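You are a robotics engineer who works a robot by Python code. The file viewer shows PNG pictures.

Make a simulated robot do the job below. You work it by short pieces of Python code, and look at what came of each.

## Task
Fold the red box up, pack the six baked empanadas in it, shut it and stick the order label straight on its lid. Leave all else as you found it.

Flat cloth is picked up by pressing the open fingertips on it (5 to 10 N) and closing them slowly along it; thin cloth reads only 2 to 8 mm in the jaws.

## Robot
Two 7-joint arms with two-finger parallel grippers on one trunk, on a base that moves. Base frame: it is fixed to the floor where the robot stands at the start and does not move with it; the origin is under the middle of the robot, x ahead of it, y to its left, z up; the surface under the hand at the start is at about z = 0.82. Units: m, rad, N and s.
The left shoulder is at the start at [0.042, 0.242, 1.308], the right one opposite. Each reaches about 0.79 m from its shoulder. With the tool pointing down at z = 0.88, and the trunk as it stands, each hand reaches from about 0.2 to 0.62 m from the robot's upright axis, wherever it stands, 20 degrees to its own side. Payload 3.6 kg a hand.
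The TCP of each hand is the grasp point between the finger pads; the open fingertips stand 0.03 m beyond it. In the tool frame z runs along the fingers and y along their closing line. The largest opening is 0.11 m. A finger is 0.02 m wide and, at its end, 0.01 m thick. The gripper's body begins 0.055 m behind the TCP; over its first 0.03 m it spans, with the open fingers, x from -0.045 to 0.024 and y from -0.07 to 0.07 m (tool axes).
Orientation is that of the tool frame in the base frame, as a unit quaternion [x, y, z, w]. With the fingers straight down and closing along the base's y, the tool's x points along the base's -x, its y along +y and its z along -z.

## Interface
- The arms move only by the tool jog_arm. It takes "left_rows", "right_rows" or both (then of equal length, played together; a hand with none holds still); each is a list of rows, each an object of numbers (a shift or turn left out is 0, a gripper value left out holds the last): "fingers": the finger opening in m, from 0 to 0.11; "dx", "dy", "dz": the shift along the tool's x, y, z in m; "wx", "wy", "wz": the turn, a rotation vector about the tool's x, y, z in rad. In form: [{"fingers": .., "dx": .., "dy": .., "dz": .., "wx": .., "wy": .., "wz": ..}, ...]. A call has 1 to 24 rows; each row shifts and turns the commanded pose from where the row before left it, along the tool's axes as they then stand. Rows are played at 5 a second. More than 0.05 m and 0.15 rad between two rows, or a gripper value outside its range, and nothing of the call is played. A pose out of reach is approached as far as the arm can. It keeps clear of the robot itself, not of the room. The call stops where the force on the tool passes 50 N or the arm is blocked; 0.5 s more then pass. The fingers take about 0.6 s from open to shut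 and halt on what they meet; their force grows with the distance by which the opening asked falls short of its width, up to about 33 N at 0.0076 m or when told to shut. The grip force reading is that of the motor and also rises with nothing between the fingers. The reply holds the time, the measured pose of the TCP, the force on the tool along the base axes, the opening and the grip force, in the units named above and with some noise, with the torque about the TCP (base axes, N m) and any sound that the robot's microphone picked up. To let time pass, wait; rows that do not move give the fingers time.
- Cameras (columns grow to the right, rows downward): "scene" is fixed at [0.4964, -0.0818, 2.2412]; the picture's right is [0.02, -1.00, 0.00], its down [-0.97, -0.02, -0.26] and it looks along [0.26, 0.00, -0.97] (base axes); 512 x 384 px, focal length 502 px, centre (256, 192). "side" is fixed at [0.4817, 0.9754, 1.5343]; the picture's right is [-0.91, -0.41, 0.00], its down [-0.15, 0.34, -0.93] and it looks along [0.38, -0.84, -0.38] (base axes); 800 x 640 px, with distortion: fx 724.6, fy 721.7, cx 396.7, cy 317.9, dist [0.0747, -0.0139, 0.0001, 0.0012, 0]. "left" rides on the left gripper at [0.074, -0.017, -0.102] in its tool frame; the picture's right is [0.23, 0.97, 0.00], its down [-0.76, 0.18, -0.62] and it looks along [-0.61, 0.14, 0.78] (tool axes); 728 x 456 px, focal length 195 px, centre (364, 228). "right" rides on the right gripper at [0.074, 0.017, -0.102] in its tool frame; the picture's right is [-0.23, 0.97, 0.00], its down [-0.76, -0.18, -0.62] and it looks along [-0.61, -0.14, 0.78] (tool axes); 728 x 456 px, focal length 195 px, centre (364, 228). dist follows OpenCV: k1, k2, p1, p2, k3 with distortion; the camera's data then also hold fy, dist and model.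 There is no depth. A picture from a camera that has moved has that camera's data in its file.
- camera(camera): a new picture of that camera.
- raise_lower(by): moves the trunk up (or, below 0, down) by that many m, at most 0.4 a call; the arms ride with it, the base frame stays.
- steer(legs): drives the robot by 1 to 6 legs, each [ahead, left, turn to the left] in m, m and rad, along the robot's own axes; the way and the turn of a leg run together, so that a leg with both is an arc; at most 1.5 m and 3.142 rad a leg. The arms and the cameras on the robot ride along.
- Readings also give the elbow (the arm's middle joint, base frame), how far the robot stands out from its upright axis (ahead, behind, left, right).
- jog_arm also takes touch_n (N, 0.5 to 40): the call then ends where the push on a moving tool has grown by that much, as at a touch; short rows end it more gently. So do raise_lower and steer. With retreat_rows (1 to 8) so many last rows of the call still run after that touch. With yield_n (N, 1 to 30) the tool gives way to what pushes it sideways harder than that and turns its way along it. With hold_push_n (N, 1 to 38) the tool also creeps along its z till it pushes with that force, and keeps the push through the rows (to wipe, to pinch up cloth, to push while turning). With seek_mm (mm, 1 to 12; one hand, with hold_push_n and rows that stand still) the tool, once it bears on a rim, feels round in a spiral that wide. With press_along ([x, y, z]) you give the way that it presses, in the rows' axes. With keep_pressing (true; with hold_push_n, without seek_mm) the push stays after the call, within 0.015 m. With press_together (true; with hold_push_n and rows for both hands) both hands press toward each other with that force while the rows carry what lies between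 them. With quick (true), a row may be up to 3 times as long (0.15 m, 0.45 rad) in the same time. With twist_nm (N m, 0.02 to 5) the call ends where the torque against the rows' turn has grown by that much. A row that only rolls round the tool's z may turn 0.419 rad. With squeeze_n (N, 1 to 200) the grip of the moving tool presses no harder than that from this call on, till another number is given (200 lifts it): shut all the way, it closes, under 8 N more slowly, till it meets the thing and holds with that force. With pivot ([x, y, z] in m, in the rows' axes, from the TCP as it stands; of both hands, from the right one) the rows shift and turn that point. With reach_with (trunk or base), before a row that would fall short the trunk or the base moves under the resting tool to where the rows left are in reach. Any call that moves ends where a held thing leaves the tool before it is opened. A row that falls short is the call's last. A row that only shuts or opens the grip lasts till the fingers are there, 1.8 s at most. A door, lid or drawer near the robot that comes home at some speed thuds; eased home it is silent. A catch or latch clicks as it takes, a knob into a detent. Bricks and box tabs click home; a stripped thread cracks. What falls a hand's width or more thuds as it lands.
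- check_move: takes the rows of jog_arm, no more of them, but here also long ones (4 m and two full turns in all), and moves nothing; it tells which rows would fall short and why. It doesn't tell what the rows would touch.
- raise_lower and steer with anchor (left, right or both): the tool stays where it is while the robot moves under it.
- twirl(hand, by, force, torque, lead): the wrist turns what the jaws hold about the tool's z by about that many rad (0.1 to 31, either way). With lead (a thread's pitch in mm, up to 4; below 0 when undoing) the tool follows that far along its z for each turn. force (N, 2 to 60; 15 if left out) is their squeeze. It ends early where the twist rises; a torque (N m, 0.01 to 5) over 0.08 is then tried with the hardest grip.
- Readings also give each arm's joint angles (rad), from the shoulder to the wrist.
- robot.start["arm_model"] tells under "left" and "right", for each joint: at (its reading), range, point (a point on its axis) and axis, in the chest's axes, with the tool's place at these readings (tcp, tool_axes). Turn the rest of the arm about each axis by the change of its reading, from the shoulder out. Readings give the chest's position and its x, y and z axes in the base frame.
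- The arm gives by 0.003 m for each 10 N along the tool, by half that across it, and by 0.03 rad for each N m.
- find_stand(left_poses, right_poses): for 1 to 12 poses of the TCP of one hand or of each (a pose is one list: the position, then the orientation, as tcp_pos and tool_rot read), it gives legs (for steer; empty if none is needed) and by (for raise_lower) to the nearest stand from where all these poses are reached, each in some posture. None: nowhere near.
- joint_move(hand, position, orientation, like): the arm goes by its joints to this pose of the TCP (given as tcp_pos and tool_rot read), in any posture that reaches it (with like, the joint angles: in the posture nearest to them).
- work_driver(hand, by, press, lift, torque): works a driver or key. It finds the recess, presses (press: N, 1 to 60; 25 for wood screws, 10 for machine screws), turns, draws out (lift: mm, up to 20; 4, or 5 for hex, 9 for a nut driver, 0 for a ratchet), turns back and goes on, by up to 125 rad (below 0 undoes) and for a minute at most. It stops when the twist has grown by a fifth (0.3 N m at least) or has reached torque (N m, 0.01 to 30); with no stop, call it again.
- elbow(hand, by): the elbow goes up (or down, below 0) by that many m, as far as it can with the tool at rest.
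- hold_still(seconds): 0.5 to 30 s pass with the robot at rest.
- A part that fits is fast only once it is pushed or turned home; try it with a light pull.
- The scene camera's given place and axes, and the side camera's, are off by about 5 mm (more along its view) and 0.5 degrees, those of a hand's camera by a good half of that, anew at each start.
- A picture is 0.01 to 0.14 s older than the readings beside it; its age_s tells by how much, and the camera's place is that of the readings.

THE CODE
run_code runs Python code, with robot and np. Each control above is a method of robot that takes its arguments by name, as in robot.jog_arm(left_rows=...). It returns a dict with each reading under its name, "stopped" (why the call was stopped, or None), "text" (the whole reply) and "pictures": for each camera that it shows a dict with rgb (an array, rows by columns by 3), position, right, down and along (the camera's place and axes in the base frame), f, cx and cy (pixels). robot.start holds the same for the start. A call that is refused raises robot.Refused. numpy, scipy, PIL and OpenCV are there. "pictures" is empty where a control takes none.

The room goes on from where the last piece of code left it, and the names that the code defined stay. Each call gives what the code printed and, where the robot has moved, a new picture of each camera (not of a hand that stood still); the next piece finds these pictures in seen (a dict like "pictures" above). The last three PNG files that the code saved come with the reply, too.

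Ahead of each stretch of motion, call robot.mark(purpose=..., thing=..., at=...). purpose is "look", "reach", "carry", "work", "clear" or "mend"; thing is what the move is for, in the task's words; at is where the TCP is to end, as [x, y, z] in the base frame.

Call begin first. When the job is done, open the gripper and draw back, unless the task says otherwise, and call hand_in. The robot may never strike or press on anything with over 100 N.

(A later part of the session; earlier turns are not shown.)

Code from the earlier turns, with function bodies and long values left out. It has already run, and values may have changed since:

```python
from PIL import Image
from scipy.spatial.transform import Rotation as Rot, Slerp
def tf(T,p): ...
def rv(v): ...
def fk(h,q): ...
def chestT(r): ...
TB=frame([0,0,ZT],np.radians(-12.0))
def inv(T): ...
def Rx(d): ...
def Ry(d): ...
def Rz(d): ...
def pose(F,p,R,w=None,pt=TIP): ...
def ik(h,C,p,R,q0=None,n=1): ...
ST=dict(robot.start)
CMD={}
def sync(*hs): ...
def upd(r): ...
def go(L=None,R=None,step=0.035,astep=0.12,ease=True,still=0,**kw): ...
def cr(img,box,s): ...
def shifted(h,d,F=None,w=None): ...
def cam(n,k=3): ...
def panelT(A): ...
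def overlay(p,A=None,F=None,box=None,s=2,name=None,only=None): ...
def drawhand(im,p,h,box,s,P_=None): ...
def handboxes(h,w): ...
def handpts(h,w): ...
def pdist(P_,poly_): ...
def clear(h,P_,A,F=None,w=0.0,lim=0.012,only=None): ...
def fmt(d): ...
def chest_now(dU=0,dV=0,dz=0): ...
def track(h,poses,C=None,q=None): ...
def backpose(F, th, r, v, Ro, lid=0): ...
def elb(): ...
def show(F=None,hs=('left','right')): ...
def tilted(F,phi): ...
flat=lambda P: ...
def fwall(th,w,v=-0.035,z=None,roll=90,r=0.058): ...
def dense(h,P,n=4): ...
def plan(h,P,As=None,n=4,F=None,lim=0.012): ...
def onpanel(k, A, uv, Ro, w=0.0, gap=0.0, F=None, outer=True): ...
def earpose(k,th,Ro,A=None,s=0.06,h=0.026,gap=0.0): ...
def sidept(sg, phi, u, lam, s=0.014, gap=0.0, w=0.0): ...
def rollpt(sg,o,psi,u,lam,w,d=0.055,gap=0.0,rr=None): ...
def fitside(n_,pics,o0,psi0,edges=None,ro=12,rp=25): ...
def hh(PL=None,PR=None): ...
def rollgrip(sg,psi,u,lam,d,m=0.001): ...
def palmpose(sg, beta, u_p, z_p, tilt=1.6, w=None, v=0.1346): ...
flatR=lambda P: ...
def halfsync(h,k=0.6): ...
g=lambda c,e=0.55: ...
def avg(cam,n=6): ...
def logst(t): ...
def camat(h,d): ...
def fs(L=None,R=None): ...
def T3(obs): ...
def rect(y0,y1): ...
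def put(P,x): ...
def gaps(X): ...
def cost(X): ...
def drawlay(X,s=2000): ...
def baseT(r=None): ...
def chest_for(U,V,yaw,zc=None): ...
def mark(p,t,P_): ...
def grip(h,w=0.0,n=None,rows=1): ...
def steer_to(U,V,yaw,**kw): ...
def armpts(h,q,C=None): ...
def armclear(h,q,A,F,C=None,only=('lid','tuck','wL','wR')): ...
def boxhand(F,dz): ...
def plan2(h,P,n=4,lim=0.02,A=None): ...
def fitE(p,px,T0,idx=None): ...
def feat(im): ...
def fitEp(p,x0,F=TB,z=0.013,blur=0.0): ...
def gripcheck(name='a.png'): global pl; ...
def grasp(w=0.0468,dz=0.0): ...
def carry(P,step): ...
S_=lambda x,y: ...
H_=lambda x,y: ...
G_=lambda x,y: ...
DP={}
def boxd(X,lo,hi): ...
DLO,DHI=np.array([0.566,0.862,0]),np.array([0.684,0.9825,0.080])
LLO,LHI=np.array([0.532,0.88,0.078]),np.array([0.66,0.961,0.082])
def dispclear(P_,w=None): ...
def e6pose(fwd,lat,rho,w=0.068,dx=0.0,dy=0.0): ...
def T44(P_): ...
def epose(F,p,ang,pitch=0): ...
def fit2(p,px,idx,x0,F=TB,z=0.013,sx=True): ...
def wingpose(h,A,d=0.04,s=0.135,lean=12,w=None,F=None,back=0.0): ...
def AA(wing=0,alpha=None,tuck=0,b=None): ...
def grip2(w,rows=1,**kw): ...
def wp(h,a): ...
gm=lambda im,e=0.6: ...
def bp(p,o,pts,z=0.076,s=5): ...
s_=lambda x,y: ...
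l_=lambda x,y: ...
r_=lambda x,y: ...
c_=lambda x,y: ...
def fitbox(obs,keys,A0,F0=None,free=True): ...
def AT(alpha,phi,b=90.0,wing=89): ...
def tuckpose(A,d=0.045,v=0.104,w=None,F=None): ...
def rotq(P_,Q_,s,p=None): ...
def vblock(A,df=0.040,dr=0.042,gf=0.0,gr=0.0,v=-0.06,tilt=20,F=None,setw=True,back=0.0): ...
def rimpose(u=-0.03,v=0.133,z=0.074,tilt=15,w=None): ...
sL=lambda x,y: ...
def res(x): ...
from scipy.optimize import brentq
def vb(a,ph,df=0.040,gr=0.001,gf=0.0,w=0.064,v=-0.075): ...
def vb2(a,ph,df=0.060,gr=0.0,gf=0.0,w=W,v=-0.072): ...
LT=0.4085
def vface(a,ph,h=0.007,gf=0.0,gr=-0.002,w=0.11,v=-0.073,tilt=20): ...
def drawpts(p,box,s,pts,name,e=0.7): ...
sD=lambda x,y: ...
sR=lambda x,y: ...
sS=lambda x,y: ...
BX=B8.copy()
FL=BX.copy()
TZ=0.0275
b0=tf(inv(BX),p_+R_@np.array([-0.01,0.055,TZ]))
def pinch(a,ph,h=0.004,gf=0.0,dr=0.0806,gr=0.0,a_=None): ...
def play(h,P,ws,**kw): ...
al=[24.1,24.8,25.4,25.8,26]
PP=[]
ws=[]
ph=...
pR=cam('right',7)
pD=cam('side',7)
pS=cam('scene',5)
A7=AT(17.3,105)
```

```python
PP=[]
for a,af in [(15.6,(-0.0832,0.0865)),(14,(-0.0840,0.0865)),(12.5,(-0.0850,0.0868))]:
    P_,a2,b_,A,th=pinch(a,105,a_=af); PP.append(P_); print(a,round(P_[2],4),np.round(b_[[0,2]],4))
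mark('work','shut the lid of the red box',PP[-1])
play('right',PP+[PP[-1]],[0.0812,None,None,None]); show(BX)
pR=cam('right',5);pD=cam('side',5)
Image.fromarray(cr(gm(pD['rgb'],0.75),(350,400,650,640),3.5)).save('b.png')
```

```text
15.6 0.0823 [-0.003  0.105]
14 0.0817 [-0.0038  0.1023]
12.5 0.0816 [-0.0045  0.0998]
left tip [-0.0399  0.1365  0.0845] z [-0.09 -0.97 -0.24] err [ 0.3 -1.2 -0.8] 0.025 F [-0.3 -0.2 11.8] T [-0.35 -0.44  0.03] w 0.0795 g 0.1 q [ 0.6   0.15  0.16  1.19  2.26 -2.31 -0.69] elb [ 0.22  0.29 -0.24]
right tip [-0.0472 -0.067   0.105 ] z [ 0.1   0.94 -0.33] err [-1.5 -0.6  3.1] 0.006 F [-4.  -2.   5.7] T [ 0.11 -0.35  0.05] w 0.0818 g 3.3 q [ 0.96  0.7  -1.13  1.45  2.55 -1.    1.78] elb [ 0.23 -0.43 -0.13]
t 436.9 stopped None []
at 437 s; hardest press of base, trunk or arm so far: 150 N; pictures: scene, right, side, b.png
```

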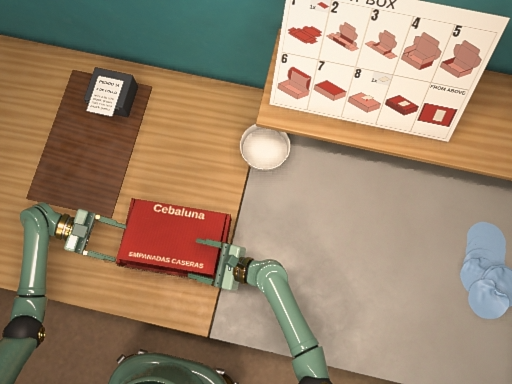

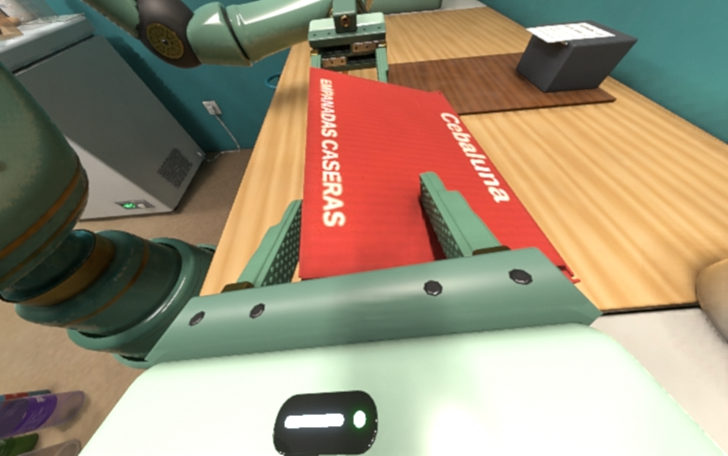

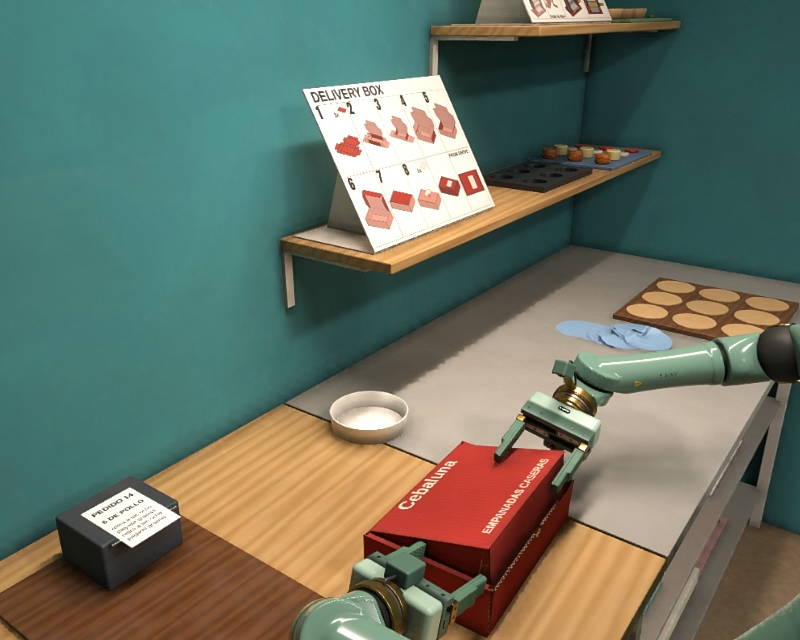

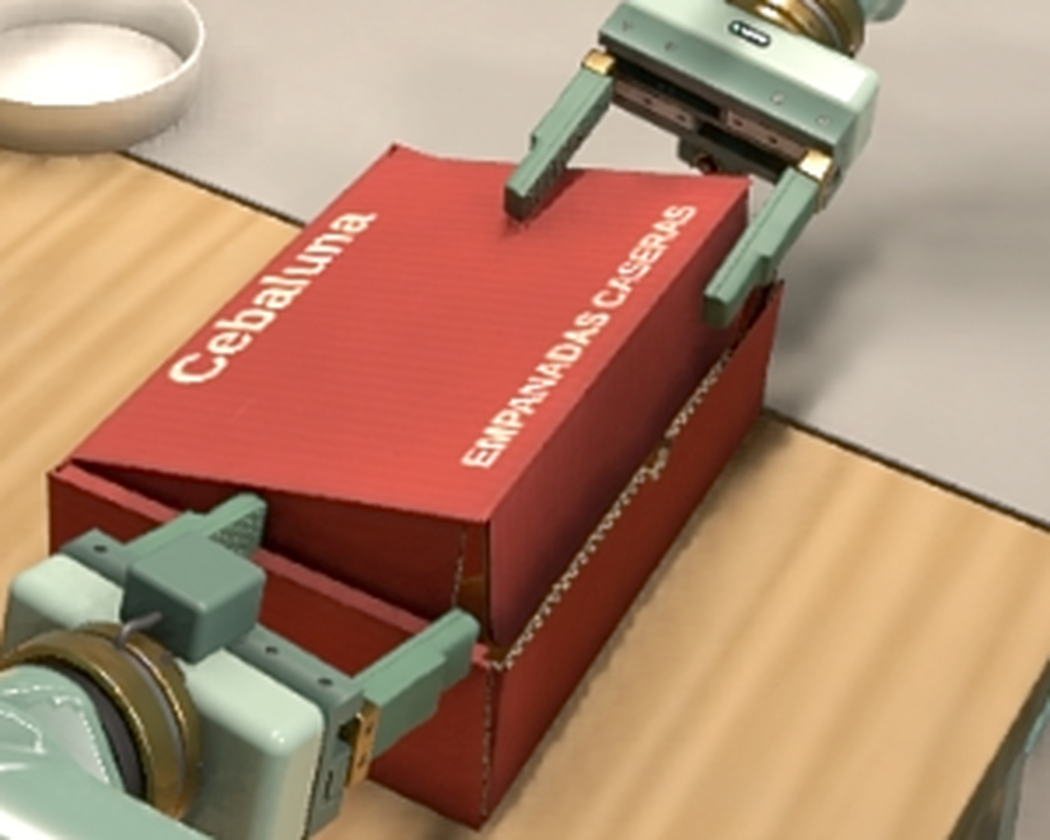

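```python
def pinchw(a,w,zf):
    b_=tf(panelT(AT(a,90))['lid'],[0.343-0.0806,b0[1],0]); return pinch(a,90,a_=(b_[0]-np.sqrt(w*w-(b_[2]-zf)**2),zf))[0]
PRb=[pinchw(11.5,0.0855,0.0875),pinchw(10,0.090,0.088),pinchw(8,0.090,0.0885),pinchw(6,0.090,0.089)]
PRc=[pinchw(a,0.090,0.090) for a in (3,0,-3,-6)]
for P_,a in zip(PRb+PRc,(14,12.5,10.5,8.5,5.5,2.5,0,0)): print(a,{k:round(float(d)*1000,1) for k,d in clear('right',P_,AT(a,90+0.85*a),FL,lim=0.015).items()})
sync('left'); Ls=[shifted('left',d,BX) for d in ([0,0.002,0.008],[0,0.012,0.022],[0,0.028,0.040],[0,0.040,0.052])]
plan2('left',[(l[0],l[1],0.08) for l in Ls],A=AT(10,98))
def play2(PL_,PR_,wl,wr,**kw):
    rows={}
    for h,P,ws in (('left',PL_,wl),('right',PR_,wr)):
        p,Rm=CMD[h]; rr=[]
        for x,w in zip(P,ws):
            row=dict(zip(('dx','dy','dz','wx','wy','wz'),[float(a) for a in np.r_[Rm.T@(x[0]-p),Rot.from_matrix(Rm.T@x[1]).as_rotvec()]]))
            if w is not None: row['fingers']=float(w)
            rr.append(row); p,Rm=x[0],x[1]
        rows[h+'_rows']=rr; CMD[h]=(p,Rm)
    r=upd(robot.jog_arm(**rows,**kw))
    if r['stopped']: sync()
    return r
mark('work','shut the lid of the red box',PRc[1])
play2(Ls,PRb,[None]*4,[None,0.0855,0.090,None]); show(BX)
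if not ST['stopped']:
    go(R=[(p[0],p[1],None) for p in PRc],step=0.004,astep=0.05,touch_n=9); show(BX)
pR=cam('right',5);pD=cam('side',5);pL=cam('left',5)
Image.fromarray(cr(gm(pD['rgb'],0.75),(350,400,650,640),3.5)).save('b.png')
Image.fromarray(cr(gm(pL['rgb'],0.6),(200,0,600,260),2.6)).save('a.png')
```

```text
14 {'fin:f': 10.0, 'fin:lid': 0.0, 'fin:tuck': 2.7, 'fin:wR': 14.9}
12.5 {'fin:f': 11.4, 'fin:lid': 0.0, 'fin:tuck': 7.3}
10.5 {'fin:f': 12.0, 'fin:lid': 0.0, 'fin:tuck': 7.3}
8.5 {'fin:f': 12.5, 'fin:lid': 0.0, 'fin:tuck': 7.2}
5.5 {'fin:f': 13.5, 'fin:lid': 0.0, 'fin:tuck': 6.4}
2.5 {'fin:f': 13.5, 'fin:lid': 0.0, 'fin:tuck': 8.1}
0 {'fin:f': 13.4, 'fin:lid': 0.0, 'fin:tuck': 14.2, 'fin:wR': 12.6, 'fin:rR': 10.3, 'fin:iR': 11.8}
0 {'fin:f': 13.4, 'fin:lid': 0.0, 'fin:tuck': 13.8, 'fin:wR': 6.6, 'fin:oR': 9.5, 'fin:rR': 4.3, 'fin:iR': 6.1}
0 tip [0.188 0.752 0.093] e 0.0000 [ 0.6   0.16  0.15  1.22  2.28 -2.31 -0.66] elb [ 0.22  0.3  -0.24] arm 122 {'fin:f': 10, 'fin:lid': 4, 'fin:tuck': 17, 'fin:efL': 6, 'fin:ebL': 16, 'fin:wL': 2, 'fin:oL': 2, 'fin:rL': 0, 'fin:iL': 4}
1 tip [0.187 0.762 0.107] e 0.0000 [ 0.6   0.2   0.14  1.25  2.33 -2.32 -0.62] elb [ 0.22  0.31 -0.23] arm 128 {'fin:f': 17, 'fin:lid': 10, 'fin:efL': 15, 'fin:wL': 8, 'fin:oL': 11, 'fin:rL': 8, 'fin:iL': 14}
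2 tip [0.187 0.778 0.125] e 0.0001 [ 0.61  0.25  0.12  1.28  2.4  -2.33 -0.56] elb [ 0.22  0.32 -0.23] arm 143 {}
3 tip [0.186 0.79  0.137] e 0.0000 [ 0.62  0.29  0.11  1.29  2.45 -2.34 -0.53] elb [ 0.22  0.33 -0.23] arm 162 {}
left tip [-0.0392  0.1761  0.1308] z [-0.1  -0.96 -0.26] err [ 0.9 -0.6 -5.3] 0.031 F [0.1 0.4 0.2] T [-0.01  0.03 -0.02] w 0.0799 g 0.1 q [ 0.62  0.3   0.09  1.29  2.44 -2.32 -0.52] elb [ 0.22  0.34 -0.23]
right tip [-0.0485 -0.0658  0.0989] z [ 0.05  0.94 -0.34] err [2.4 0.5 1.4] 0.009 F [-0.3  0.9  3.8] T [ 0.09 -0.2  -0.01] w 0.0894 g 0.1 q [ 0.97  0.69 -1.14  1.42  2.57 -1.06  1.95] elb [ 0.24 -0.42 -0.14]
t 438.2 stopped None []
left tip [-0.0392  0.1758  0.1305] z [-0.09 -0.96 -0.26] err [ 0.9 -0.9 -5.5] 0.032 F [-0.4  0.1 -0.6] T [-0.03  0.02 -0.01] w 0.0799 g 0.1 q [ 0.62  0.3   0.09  1.28  2.44 -2.32 -0.53] elb [ 0.21  0.34 -0.22]
right tip [-0.0477 -0.0657  0.093 ] z [-0.03  0.94 -0.34] err [0. 0. 0.] 0.0 F [-2.1 -0.7  2.7] T [ 0.06 -0.14  0.02] w 0.0895 g 0.0 q [ 0.95  0.61 -1.06  1.29  2.59 -1.27  2.2 ] elb [ 0.25 -0.4  -0.15]
t 440.2 stopped stopped in row 6 (right hand): the force on the tool changed by as much as was asked; the commanded pose now lies on the row's line, as far along as the tool got ["stopped in row 6 (right hand): the force on the tool changed by as much as was asked; the commanded pose now lies on the row's line, as far along as the tool got"]
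at 440 s; hardest press of base, trunk or arm so far: 150 N; pictures: scene, right, left, side, b.png, a.png
```

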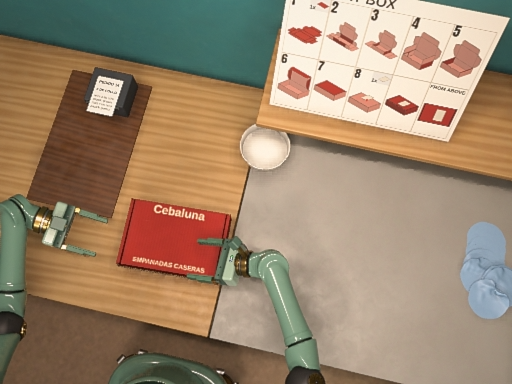

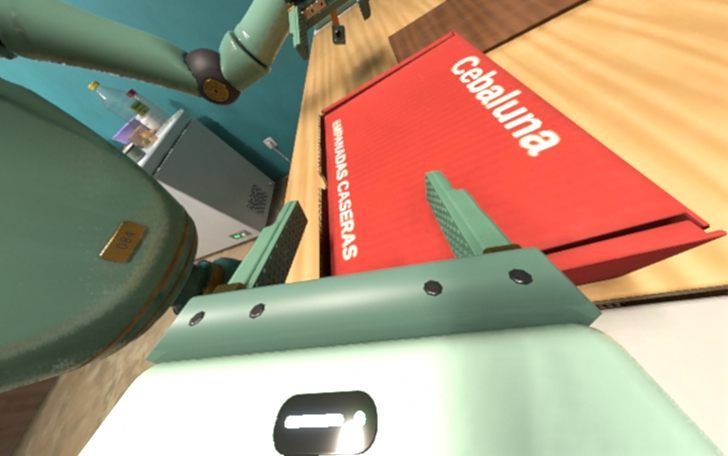

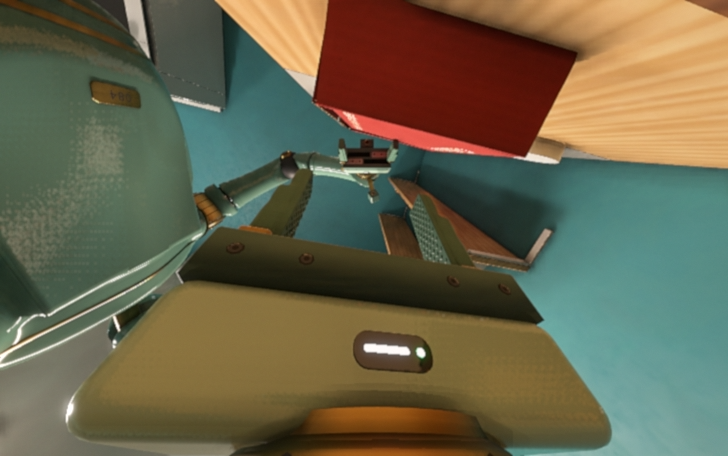

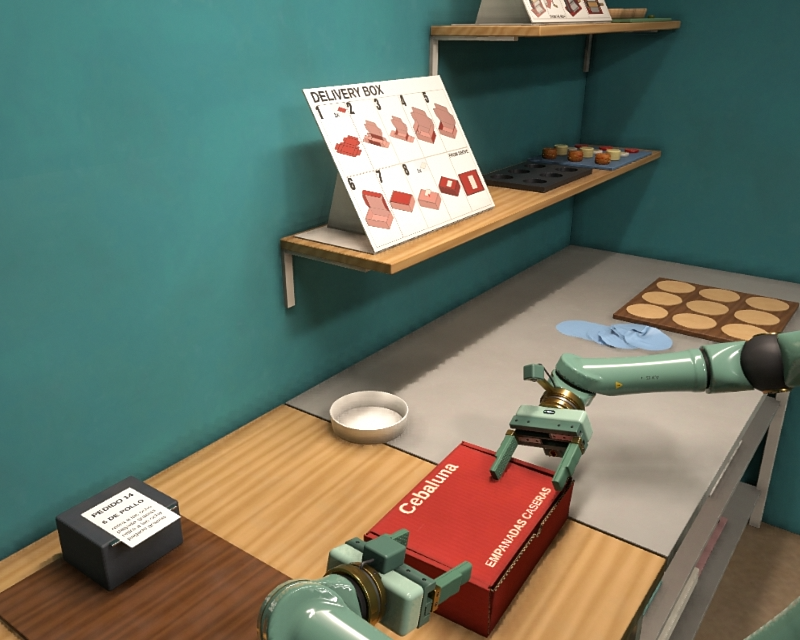

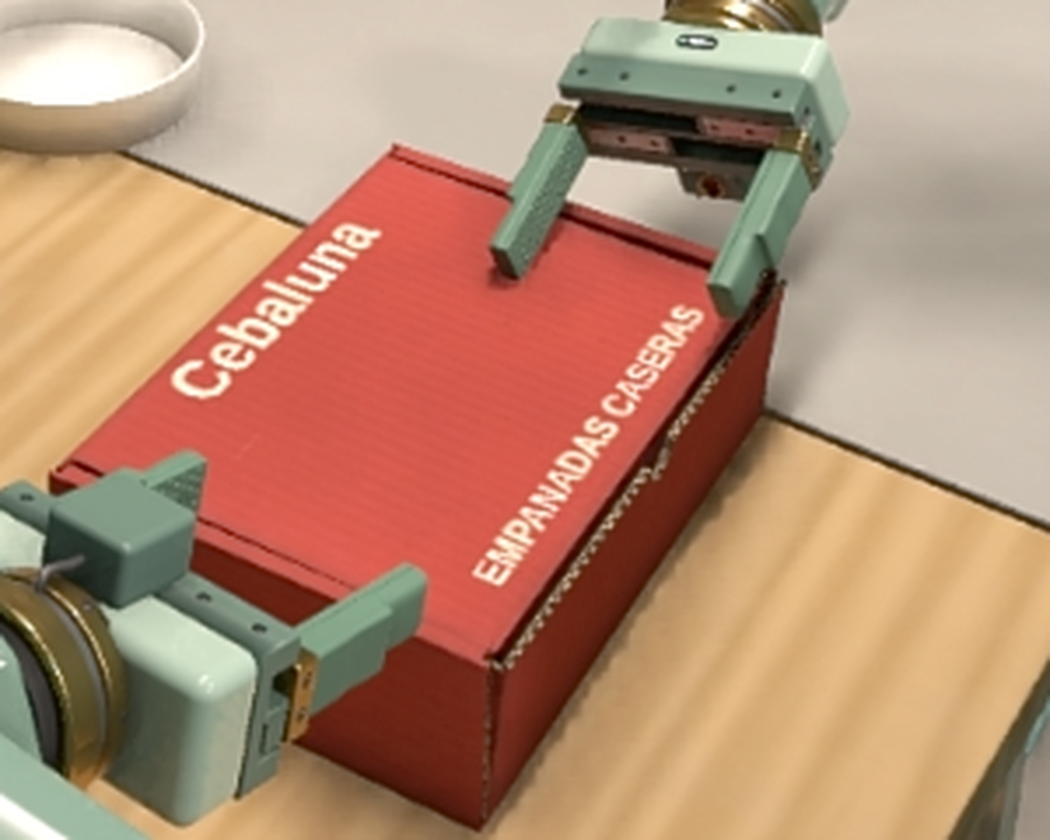

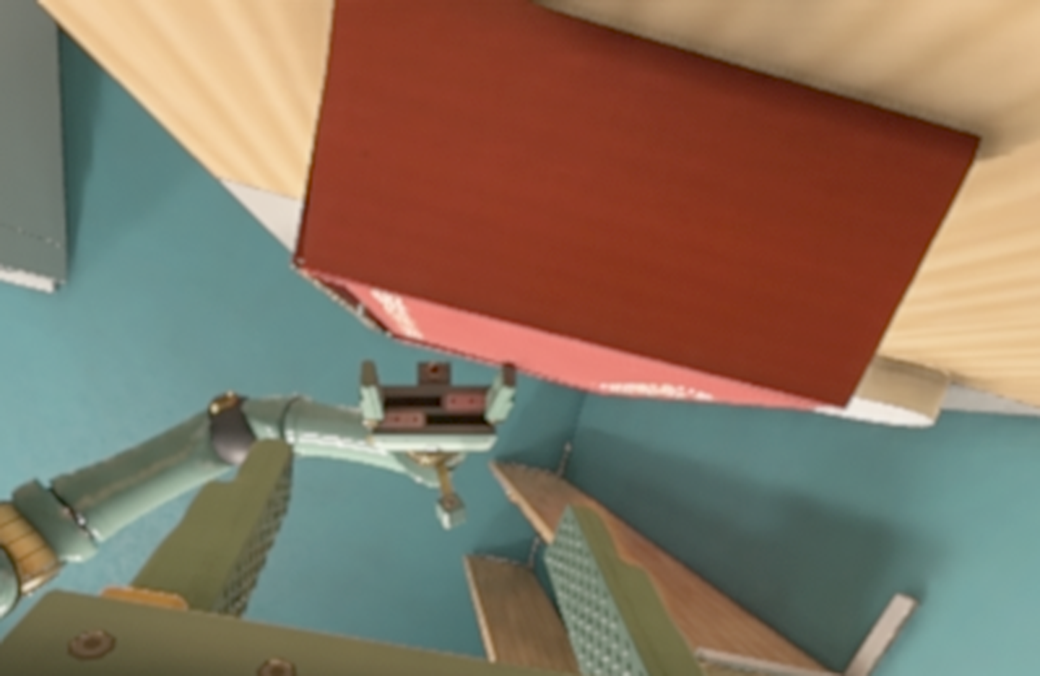

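```python
print(DP); print(DLO,DHI,LLO,LHI)
print(np.round(inv(TB)@chestT(ST),3)); print(np.round(inv(TB)@baseT(),3)); print(np.round(inv(TB)@BX,4))
```

```text
{'labFL': array([0.53965989, 0.95964797, 0.08044103]), 'labFR': array([0.53975388, 0.88278068, 0.08178436]), 'labBL': array([0.65683036, 0.95865513, 0.08014069]), 'labBR': array([0.65668954, 0.88121345, 0.08024379]), 'topFL': array([0.57499177, 0.97749541, 0.07761774]), 'topBL': array([0.68255396, 0.9792576 , 0.07746638]), 'topBR': array([0.6807648 , 0.86276614, 0.07891376]), 'botFL': array([0.5752596 , 0.97809664, 0.00756833]), 'botFR': array([0.57350852, 0.86318932, 0.01007981]), 'lipL': array([0.56878719, 0.96875753, 0.07640068])}
[0.571 0.862 0.   ] [0.684  0.9825 0.08  ] [0.532 0.88  0.078] [0.66  0.961 0.082]
[[ 0.992  0.001  0.123 -0.273]
 [-0.001  1.    -0.     0.61 ]
 [-0.123 -0.     0.992  0.396]
 [ 0.     0.     0.     1.   ]]
[[ 1.    -0.     0.    -0.316]
 [ 0.     1.     0.     0.608]
 [ 0.     0.     1.    -0.82 ]
 [ 0.     0.     0.     1.   ]]
[[ 0.9985 -0.0543  0.      0.2354]
 [ 0.0543  0.9985  0.      0.6158]
 [ 0.      0.      1.      0.    ]
 [ 0.      0.      0.      1.    ]]
at 440 s; hardest press of base, trunk or arm so far: 150 N; pictures: none, as the robot has not moved
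```

```python
def horiz(yaw,pitch,roll=0,side=1):
    # tool along +U turned by yaw, pitched down; closing line upright; side=1: camera on the right
    z=np.array([1.,0,0]); y=np.array([0,0,-1.*side]); return Rz(yaw)@Ry(pitch)@Rx(roll)@np.c_[np.cross(y,z),y,z]
print(np.round(horiz(0,30),2))
TP=np.array([0,0,TZ])
def sim(h,P,C,q,start,n=6,box=True,pr=True):
    out=[];p0,R0=start[:2]; Ci=inv(C); A=AT(0,90)
    for x in P:
        dv=Rot.from_matrix(R0.T@x[1]).as_rotvec(); emax=0; j2=9; ey=9; zmin=9; rmin=9; bc=9
        for s in np.linspace(0,1,n+1)[1:]:
            e,q,el=ik(h,C,p0+(x[0]-p0)*s,R0@rv(dv*s),q); emax=max(emax,e); j2=min(j2,q[1]); ey=min(ey,abs(tf(Ci,el)[1]))
            X=armpts(h,q,C); t=tf(inv(TB),X[:,:3]); m=t[:,0]>-0.05
            if m.any(): zmin=min(zmin,(t[m,2]-X[m,3]).min())
            c=tf(Ci,X[:,:3]); m2=c[:,2]<-0.12
            if m2.any(): rmin=min(rmin,(np.hypot(c[m2,0],c[m2,1])-X[m2,3]).min())
            b=tf(inv(BX),X[:,:3]); d=np.linalg.norm(np.maximum(np.abs(b-[0,0,0.038])-[0.095,0.14,0.04],0),axis=1)-X[:,3]; bc=min(bc,d.min())
        if pr: print('tip',np.round(tf(inv(TB),x[0]+x[1]@TP),3),'e %.4f'%emax,np.round(q,2),'elb',np.round(tf(Ci,el),2),'j2min %.2f ey %.2f zmin %.3f trunk r %.3f box %.3f'%(j2,ey,zmin,rmin,bc))
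        p0,R0=x[0],x[1]
    return q
def ride(P_,C0,C1):
    T=C1@inv(C0); return (tf(T,P_[0]),T[:3,:3]@P_[1])
sync(); C0=chestT(ST)
for stand in [(-0.278,0.58,-45),(-0.278,0.56,-35),(-0.278,0.52,-35)]:
  for side in (1,-1):
    CA=chest_for(*stand); print(stand,side)
    TRA=pose(TB,[0.36,0.58,0.17],horiz(-18,30,0,side),0.0,TP); TR0=ride(TRA,CA,C0)
    q=sim('left',[TR0],C0,ST['left_joint angles'],CMD['left'],n=12)
    P=[pose(TB,[0.62,0.535,0.03],horiz(-16,33,0,side),0.0,TP),pose(TB,[0.595,0.425,0.02],horiz(-16,33,0,side),0.0,TP),pose(TB,[0.50,0.62,0.10],horiz(-8,20,0,side),0.02,TP),pose(TB,[0.49,0.92,0.085],horiz(0,6,0,side),0.02,TP),pose(TB,[0.56,0.92,0.08],horiz(0,6,0,side),0.02,TP)]
    q=sim('left',P,CA,q,TRA)
```

```text
[[ 0.   -0.5   0.87]
 [-1.    0.    0.  ]
 [ 0.   -0.87 -0.5 ]]
(-0.278, 0.58, -45) 1
tip [0.133 1.061 0.169] e 0.0001 [ 0.49 -0.4   0.85  2.39  0.47 -1.64  1.46] elb [ 0.17  0.14 -0.25] j2min -0.40 ey 0.14 zmin 0.079 trunk r 0.135 box 0.186
tip [0.62  0.535 0.03 ] e 0.0001 [ 0.87  0.24  0.77  0.8   0.14 -0.65  1.34] elb [ 0.26  0.34 -0.17] j2min -0.32 ey 0.17 zmin 0.069 trunk r 0.176 box 0.028
tip [0.595 0.425 0.02 ] e 0.0001 [ 1.02  0.11  0.79  0.59 -0.41 -0.45  1.67] elb [ 0.29  0.3  -0.14] j2min 0.11 ey 0.30 zmin 0.064 trunk r 0.308 box 0.040
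tip [0.5  0.62 0.1 ] e 0.0001 [ 0.45 -0.09  0.85  1.77  0.3  -0.87  1.4 ] elb [ 0.17  0.24 -0.27] j2min -0.09 ey 0.24 zmin 0.052 trunk r 0.204 box 0.013
tip [0.49  0.92  0.085] e 0.0001 [-0.34  0.5   0.86  1.44  1.21 -0.05  1.05] elb [-0.05  0.41 -0.25] j2min -0.01 ey 0.26 zmin 0.037 trunk r 0.208 box -0.007
tip [0.56 0.92 0.08] e 0.0001 [-0.27  0.83  0.52  1.09  1.22  0.21  1.21] elb [-0.01  0.48 -0.2 ] j2min 0.55 ey 0.42 zmin 0.054 trunk r 0.285 box 0.119
(-0.278, 0.58, -45) -1
tip [0.133 1.061 0.169] e 0.0001 [ 0.08  0.14  0.45  2.39  0.54 -1.63 -0.96] elb [ 0.07  0.3  -0.3 ] j2min 0.14 ey 0.30 zmin 0.112 trunk r 0.216 box 0.192
tip [0.62  0.535 0.03 ] e 0.0001 [ 0.75  0.46  0.18  0.8   0.31 -0.63 -1.28] elb [ 0.23  0.39 -0.18] j2min 0.20 ey 0.31 zmin 0.039 trunk r 0.225 box 0.007
tip [0.595 0.425 0.02 ] e 0.0001 [ 0.93  0.27  0.17  0.59 -0.15 -0.54 -1.01] elb [ 0.28  0.33 -0.16] j2min 0.27 ey 0.33 zmin 0.064 trunk r 0.315 box 0.039
tip [0.5  0.62 0.1 ] e 0.0001 [ 0.17  0.27  0.47  1.77  0.13 -0.87 -1.01] elb [ 0.1   0.34 -0.29] j2min 0.26 ey 0.33 zmin 0.046 trunk r 0.235 box 0.002
tip [0.49  0.92  0.085] e 0.0001 [-0.37  0.53  0.83  1.44  0.24 -0.02 -1.09] elb [-0.06  0.42 -0.25] j2min 0.32 ey 0.35 zmin 0.049 trunk r 0.239 box 0.005
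tip [0.56 0.92 0.08] e 0.0000 [-0.16  0.72  0.68  1.09  0.23  0.09 -1.1 ] elb [ 0.01  0.46 -0.22] j2min 0.56 ey 0.42 zmin 0.054 trunk r 0.286 box 0.117
(-0.278, 0.56, -35) 1
tip [0.193 0.992 0.169] e 0.0001 [ 0.44 -0.4   0.62  2.29  0.41 -1.6   1.51] elb [ 0.17  0.14 -0.26] j2min -0.40 ey 0.14 zmin 0.080 trunk r 0.140 box 0.181
tip [0.62  0.535 0.03 ] e 0.0001 [ 1.08  0.24  0.52  0.37  0.03 -0.4   1.41] elb [ 0.3   0.33 -0.12] j2min -0.32 ey 0.16 zmin 0.069 trunk r 0.173 box 0.036
tip [0.595 0.425 0.02 ] e 0.0148 [ 1.2   0.08  0.86  0.19 -1.01 -0.26  2.  ] elb [ 0.31  0.29 -0.09] j2min 0.08 ey 0.29 zmin 0.069 trunk r 0.455 box 0.048
tip [0.5  0.62 0.1 ] e 0.0001 [ 0.61 -0.23  0.84  1.66  0.3  -0.83  1.16] elb [ 0.21  0.19 -0.24] j2min -0.23 ey 0.19 zmin 0.072 trunk r 0.196 box 0.029
tip [0.49  0.92  0.085] e 0.0001 [ 0.07  0.39  0.88  1.37  1.37 -0.38  0.68] elb [ 0.06  0.38 -0.28] j2min -0.14 ey 0.22 zmin 0.043 trunk r 0.201 box -0.004
tip [0.56 0.92 0.08] e 0.0001 [ 0.33  0.53  0.83  0.99  1.66 -0.39  0.26] elb [ 0.12  0.42 -0.24] j2min 0.42 ey 0.39 zmin 0.055 trunk r 0.263 box 0.062
(-0.278, 0.56, -35) -1
tip [0.193 0.992 0.169] e 0.0001 [ 0.2   0.12  0.26  2.29  0.51 -1.61 -1.  ] elb [ 0.11  0.29 -0.3 ] j2min 0.11 ey 0.29 zmin 0.113 trunk r 0.215 box 0.187
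tip [0.62  0.535 0.03 ] e 0.0001 [ 1.06  0.34 -0.03  0.37  0.28 -0.39 -1.42] elb [ 0.29  0.34 -0.12] j2min 0.17 ey 0.30 zmin 0.043 trunk r 0.223 box 0.021
tip [0.595 0.425 0.02 ] e 0.0148 [ 1.2   0.08  0.86  0.19 -1.01 -0.26 -1.14] elb [ 0.31  0.29 -0.09] j2min 0.08 ey 0.29 zmin 0.069 trunk r 0.444 box 0.048
tip [0.5  0.62 0.1 ] e 0.0001 [ 0.61 -0.23  0.84  1.66  0.3  -0.83 -1.98] elb [ 0.21  0.19 -0.24] j2min -0.23 ey 0.19 zmin 0.072 trunk r 0.196 box 0.029
tip [0.49  0.92  0.085] e 0.0001 [ 0.07  0.4   0.88  1.37  1.37 -0.38 -2.46] elb [ 0.06  0.38 -0.28] j2min -0.14 ey 0.22 zmin 0.043 trunk r 0.201 box -0.004
tip [0.56 0.92 0.08] e 0.0001 [ 0.33  0.53  0.83  0.99  1.66 -0.39 -2.88] elb [ 0.12  0.42 -0.24] j2min 0.42 ey 0.39 zmin 0.055 trunk r 0.263 box 0.062
(-0.278, 0.52, -35) 1
tip [0.17  1.025 0.169] e 0.0001 [ 0.45 -0.34  0.74  2.32  0.57 -1.69  1.49] elb [ 0.17  0.16 -0.26] j2min -0.34 ey 0.16 zmin 0.082 trunk r 0.159 box 0.184
tip [0.62  0.535 0.03 ] e 0.0001 [ 0.99  0.25  0.59  0.56  0.21 -0.54  1.26] elb [ 0.28  0.33 -0.14] j2min -0.27 ey 0.18 zmin 0.064 trunk r 0.180 box 0.032
tip [0.595 0.425 0.02 ] e 0.0003 [ 1.16  0.15  0.56  0.2  -0.58 -0.27  1.88] elb [ 0.31  0.3  -0.1 ] j2min 0.13 ey 0.30 zmin 0.064 trunk r 0.344 box 0.047
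tip [0.5  0.62 0.1 ] e 0.0001 [ 0.45 -0.03  0.69  1.68  0.37 -0.86  1.41] elb [ 0.18  0.25 -0.27] j2min -0.05 ey 0.24 zmin 0.053 trunk r 0.211 box 0.014
tip [0.49  0.92  0.085] e 0.0001 [-0.35  0.87  0.41  1.27  1.35  0.26  1.12] elb [-0.02  0.49 -0.19] j2min 0.05 ey 0.28 zmin 0.043 trunk r 0.219 box -0.002
tip [0.56 0.92 0.08] e 0.0001 [ 0.1   1.05 -0.13  0.84  1.1   0.4   1.52] elb [ 0.06  0.51 -0.15] j2min 0.91 ey 0.49 zmin 0.054 trunk r 0.363 box 0.119
(-0.278, 0.52, -35) -1
tip [0.17  1.025 0.169] e 0.0001 [ 0.17  0.09  0.42  2.32  0.63 -1.62 -1.13] elb [ 0.1   0.28 -0.3 ] j2min 0.09 ey 0.28 zmin 0.112 trunk r 0.212 box 0.189
tip [0.62  0.535 0.03 ] e 0.0001 [ 0.94  0.37  0.14  0.56  0.38 -0.51 -1.57] elb [ 0.27  0.36 -0.15] j2min 0.14 ey 0.30 zmin 0.039 trunk r 0.219 box 0.021
tip [0.595 0.425 0.02 ] e 0.0003 [ 1.15  0.19  0.11  0.19 -0.28 -0.3  -1.09] elb [ 0.31  0.3  -0.1 ] j2min 0.19 ey 0.30 zmin 0.064 trunk r 0.350 box 0.047
tip [0.5  0.62 0.1 ] e 0.0001 [ 0.28  0.25  0.39  1.68  0.25 -0.82 -1.21] elb [ 0.13  0.33 -0.28] j2min 0.18 ey 0.30 zmin 0.050 trunk r 0.240 box 0.008
tip [0.49  0.92  0.085] e 0.0001 [-0.24  0.73  0.57  1.27  0.53  0.09 -1.33] elb [-0.01  0.46 -0.22] j2min 0.32 ey 0.35 zmin 0.052 trunk r 0.247 box 0.009
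tip [0.56 0.92 0.08] e 0.0001 [ 0.1   0.92  0.18  0.84  0.51  0.27 -1.26] elb [ 0.07  0.49 -0.18] j2min 0.76 ey 0.47 zmin 0.054 trunk r 0.321 box 0.116
at 440 s; hardest press of base, trunk or arm so far: 150 N; pictures: none, as the robot has not moved
```

```python
def swivel(h,C,P_,q,ez):
    # null-space motion until the elbow's height in the chest frame is ez
    q=np.array(q,float)
    for it in range(200):
        pp,RR,pts,axs=fk(h,q); d=ez-pts[3][2]
        if abs(d)<0.002: break
        J=np.vstack([np.cross(axs,pp-pts).T,0.2*axs.T]); n=np.linalg.svd(J)[2][-1]
        g=(fk(h,q+1e-3*n)[2][3][2]-pts[3][2])/1e-3
        q=q+n*np.clip(d/g,-0.05,0.05); q=ik(h,C,P_[0],P_[1],q)[1]
    return q
stand=(-0.278,0.58,-45); CA=chest_for(*stand); side=-1
for tipA in ([0.44,0.58,0.17],):
  TRA=pose(TB,tipA,horiz(-18,33,0,side),0.0,TP); TR0=ride(TRA,CA,C0)
  q0=sim('left',[TR0],C0,ST['left_joint angles'],CMD['left'],n=12)
  for ez in (-0.2,-0.12,-0.05):
    q=swivel('left',C0,TR0,q0,ez); print('ez',ez,np.round(q,2),np.round(fk('left',q)[2][3],2))
    P=[pose(TB,[0.60,0.55,0.07],horiz(-16,35,0,side),0.0,TP),pose(TB,[0.62,0.535,0.025],horiz(-16,35,0,side),0.0,TP),pose(TB,[0.595,0.425,0.02],horiz(-16,35,0,side),0.0,TP),pose(TB,[0.55,0.56,0.11],horiz(-10,30,0,side),0.02,TP),pose(TB,[0.49,0.80,0.13],horiz(-3,15,0,side),0.02,TP),pose(TB,[0.50,0.92,0.085],horiz(0,6,0,side),0.02,TP),pose(TB,[0.56,0.92,0.08],horiz(0,6,0,side),0.02,TP),pose(TB,[0.44,0.92,0.13],horiz(0,6,0,side),0.02,TP)]
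    q=sim('left',P,CA,q,TRA)
    CB=chest_for(-0.41,0.56,0); st=ride(P[-1],CA,CB); print('at B',np.round(tf(inv(TB),st[0]),3),np.round(inv(TB)[:3,:3]@st[1][:,2],2))
    q=sim('left',[pose(TB,[0.20,0.62,0.14],horiz(3,10,0,side),0.0,TP),pose(TB,[0.197,0.596,0.09],horiz(3,10,0,side),0.0,TP)],CB,q,st,n=12)
```

```text
tip [0.19  1.117 0.169] e 0.0001 [ 0.28  0.29  0.47  2.09  0.63 -1.63 -0.99] elb [ 0.13  0.34 -0.28] j2min 0.28 ey 0.34 zmin 0.115 trunk r 0.246 box 0.196
ez -0.2 [ 0.05  0.85  0.2   2.09  0.7  -1.45 -0.42] [ 0.06  0.48 -0.2 ]
tip [0.6  0.55 0.07] e 0.0001 [ 0.63  0.74 -0.2   1.12  0.53 -0.85 -0.82] elb [ 0.18  0.45 -0.17] j2min 0.74 ey 0.45 zmin 0.118 trunk r 0.342 box 0.068
tip [0.62  0.535 0.025] e 0.0000 [ 0.79  0.64 -0.29  0.77  0.46 -0.6  -0.95] elb [ 0.22  0.42 -0.16] j2min 0.64 ey 0.42 zmin 0.073 trunk r 0.359 box 0.055
tip [0.595 0.425 0.02 ] e 0.0001 [ 0.96  0.41 -0.31  0.57  0.12 -0.61 -0.74] elb [ 0.27  0.36 -0.14] j2min 0.41 ey 0.36 zmin 0.068 trunk r 0.354 box 0.048
tip [0.55 0.56 0.11] e 0.0001 [ 0.41  0.68 -0.    1.53  0.35 -1.12 -0.56] elb [ 0.14  0.44 -0.21] j2min 0.47 ey 0.38 zmin 0.081 trunk r 0.312 box 0.039
tip [0.49 0.8  0.13] e 0.0000 [-0.43  0.68  0.65  1.83  0.11 -0.63 -0.47] elb [-0.06  0.45 -0.22] j2min 0.68 ey 0.45 zmin 0.116 trunk r 0.312 box 0.057
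tip [0.5   0.92  0.085] e 0.0000 [-0.35  0.56  0.81  1.4  -0.24 -0.01 -0.61] elb [-0.05  0.42 -0.25] j2min 0.56 ey 0.42 zmin 0.059 trunk r 0.286 box 0.064
tip [0.56 0.92 0.08] e 0.0000 [-0.14  0.7   0.72  1.09 -0.28  0.09 -0.65] elb [ 0.01  0.46 -0.23] j2min 0.58 ey 0.43 zmin 0.054 trunk r 0.289 box 0.116
tip [0.44 0.92 0.13] e 0.0000 [-0.6   0.47  0.9   1.75 -0.14 -0.17 -0.52] elb [-0.12  0.4  -0.23] j2min 0.47 ey 0.40 zmin 0.063 trunk r 0.278 box 0.120
at B [-0.162  1.289  0.133] [ 0.7  0.7 -0.1]
tip [0.2  0.62 0.14] e 0.0001 [ 0.27 -0.26 -0.38  1.7  -0.67 -0.77 -0.74] elb [ 0.13  0.15 -0.28] j2min -0.26 ey 0.15 zmin 0.120 trunk r 0.143 box 0.089
tip [0.197 0.596 0.09 ] e 0.0000 [ 0.25 -0.3  -0.38  1.52 -0.97 -0.65 -0.51] elb [ 0.12  0.14 -0.28] j2min -0.30 ey 0.14 zmin 0.075 trunk r 0.130 box 0.065
ez -0.12 [-0.02  1.17  0.05  2.09  0.69 -1.32 -0.1 ] [ 0.05  0.53 -0.12]
tip [0.6  0.55 0.07] e 0.0001 [ 0.68  0.84 -0.42  1.12  0.57 -0.81 -0.66] elb [ 0.18  0.47 -0.15] j2min 0.84 ey 0.47 zmin 0.118 trunk r 0.396 box 0.086
tip [0.62  0.535 0.025] e 0.0000 [ 0.83  0.71 -0.5   0.77  0.5  -0.57 -0.8 ] elb [ 0.22  0.43 -0.15] j2min 0.71 ey 0.43 zmin 0.073 trunk r 0.385 box 0.060
tip [0.595 0.425 0.02 ] e 0.0001 [ 0.99  0.45 -0.51  0.57  0.21 -0.61 -0.63] elb [ 0.27  0.37 -0.14] j2min 0.45 ey 0.37 zmin 0.068 trunk r 0.375 box 0.050
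tip [0.55 0.56 0.11] e 0.0001 [ 0.43  0.85 -0.21  1.53  0.4  -1.11 -0.34] elb [ 0.13  0.47 -0.18] j2min 0.54 ey 0.39 zmin 0.081 trunk r 0.343 box 0.053
tip [0.49 0.8  0.13] e 0.0001 [-0.6   0.85  0.59  1.83 -0.08 -0.67 -0.04] elb [-0.07  0.49 -0.17] j2min 0.85 ey 0.49 zmin 0.129 trunk r 0.365 box 0.058
tip [0.5   0.92  0.085] e 0.0001 [-0.35  0.56  0.81  1.4  -0.7  -0.01 -0.14] elb [-0.05  0.43 -0.24] j2min 0.56 ey 0.43 zmin 0.059 trunk r 0.287 box 0.064
tip [0.56 0.92 0.08] e 0.0000 [-0.1   0.67  0.77  1.09 -0.78  0.12 -0.23] elb [ 0.02  0.45 -0.23] j2min 0.58 ey 0.43 zmin 0.055 trunk r 0.289 box 0.110
tip [0.44 0.92 0.13] e 0.0000 [-0.67  0.52  0.86  1.75 -0.56 -0.21 -0.01] elb [-0.13  0.41 -0.22] j2min 0.52 ey 0.41 zmin 0.063 trunk r 0.294 box 0.120
at B [-0.162  1.289  0.133] [ 0.7  0.7 -0.1]
tip [0.2  0.62 0.14] e 0.0001 [ 0.39 -0.04 -0.6   1.7  -0.56 -1.02 -0.41] elb [ 0.16  0.21 -0.28] j2min -0.04 ey 0.21 zmin 0.120 trunk r 0.192 box 0.089
tip [0.197 0.596 0.09 ] e 0.0001 [ 0.37 -0.08 -0.65  1.52 -0.78 -0.94 -0.22] elb [ 0.15  0.2  -0.28] j2min -0.08 ey 0.20 zmin 0.075 trunk r 0.185 box 0.065
ez -0.05 [ 0.04  1.42 -0.18  2.09  0.65 -1.21  0.15] [ 0.05  0.55 -0.05]
tip [0.6  0.55 0.07] e 0.0001 [ 0.71  0.88 -0.51  1.12  0.58 -0.79 -0.6 ] elb [ 0.18  0.47 -0.14] j2min 0.88 ey 0.47 zmin 0.118 trunk r 0.424 box 0.090
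tip [0.62  0.535 0.025] e 0.0000 [ 0.85  0.73 -0.59  0.77  0.52 -0.56 -0.75] elb [ 0.22  0.44 -0.14] j2min 0.73 ey 0.44 zmin 0.073 trunk r 0.396 box 0.063
tip [0.595 0.425 0.02 ] e 0.0001 [ 1.    0.47 -0.6   0.57  0.24 -0.6  -0.58] elb [ 0.27  0.37 -0.13] j2min 0.47 ey 0.37 zmin 0.068 trunk r 0.382 box 0.051
tip [0.55 0.56 0.11] e 0.0001 [ 0.46  0.91 -0.31  1.53  0.41 -1.1  -0.25] elb [ 0.13  0.48 -0.16] j2min 0.57 ey 0.40 zmin 0.081 trunk r 0.356 box 0.054
tip [0.49 0.8  0.13] e 0.0001 [-0.71  0.95  0.57  1.83 -0.16 -0.72  0.19] elb [-0.07  0.5  -0.14] j2min 0.95 ey 0.50 zmin 0.129 trunk r 0.402 box 0.058
tip [0.5   0.92  0.085] e 0.0001 [-0.36  0.57  0.8   1.4  -1.05 -0.02  0.22] elb [-0.05  0.43 -0.24] j2min 0.57 ey 0.43 zmin 0.059 trunk r 0.287 box 0.064
tip [0.56 0.92 0.08] e 0.0001 [-0.05  0.63  0.83  1.09 -1.15  0.17  0.03] elb [ 0.03  0.44 -0.24] j2min 0.58 ey 0.43 zmin 0.054 trunk r 0.289 box 0.099
tip [0.44 0.92 0.13] e 0.0001 [-0.75  0.58  0.82  1.75 -0.8  -0.29  0.36] elb [-0.14  0.43 -0.2 ] j2min 0.58 ey 0.43 zmin 0.063 trunk r 0.296 box 0.119
at B [-0.162  1.289  0.133] [ 0.7  0.7 -0.1]
tip [0.2  0.62 0.14] e 0.0001 [ 0.46  0.05 -0.71  1.7  -0.49 -1.13 -0.27] elb [ 0.18  0.24 -0.27] j2min 0.05 ey 0.24 zmin 0.120 trunk r 0.206 box 0.089
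tip [0.197 0.596 0.09 ] e 0.0001 [ 0.45  0.01 -0.77  1.52 -0.68 -1.05 -0.1 ] elb [ 0.17  0.22 -0.27] j2min 0.01 ey 0.22 zmin 0.075 trunk r 0.199 box 0.065
at 440 s; hardest press of base, trunk or arm so far: 150 N; pictures: none, as the robot has not moved
```

```python
R1=shifted('right',[0,-0.003,0.016],BX)
mark('clear','lid of the red box',R1)
go(R=[R1],step=0.01,still=2); show(BX)
pR=cam('right',5);pD=cam('side',5);pL=cam('left',5)
Image.fromarray(cr(gm(pD['rgb'],0.75),(350,400,650,640),3.5)).save('b.png')
Image.fromarray(cr(gm(pL['rgb'],0.6),(280,40,580,200),3.4)).save('a.png')
```

```text
left tip [-0.0386  0.1757  0.1302] z [-0.09 -0.96 -0.26] err [ 0.5 -0.  -0.3] 0.0 F [-0.3  1.1 -0.1] T [-0.01 -0.    0.  ] w 0.0799 g 0.1 q [ 0.62  0.3   0.09  1.28  2.44 -2.32 -0.53] elb [ 0.21  0.34 -0.22]
right tip [-0.0481 -0.0695  0.1094] z [-0.03  0.94 -0.34] err [-0.4 -0.8  0.5] 0.003 F [ 0.5 -1.2  0.4] T [-0.01 -0.   -0.01] w 0.0899 g 0.0 q [ 0.97  0.63 -1.06  1.33  2.6  -1.26  2.24] elb [ 0.25 -0.4  -0.14]
t 441.1 stopped None []
at 441 s; hardest press of base, trunk or arm so far: 150 N; pictures: scene, right, side, b.png, a.png
```

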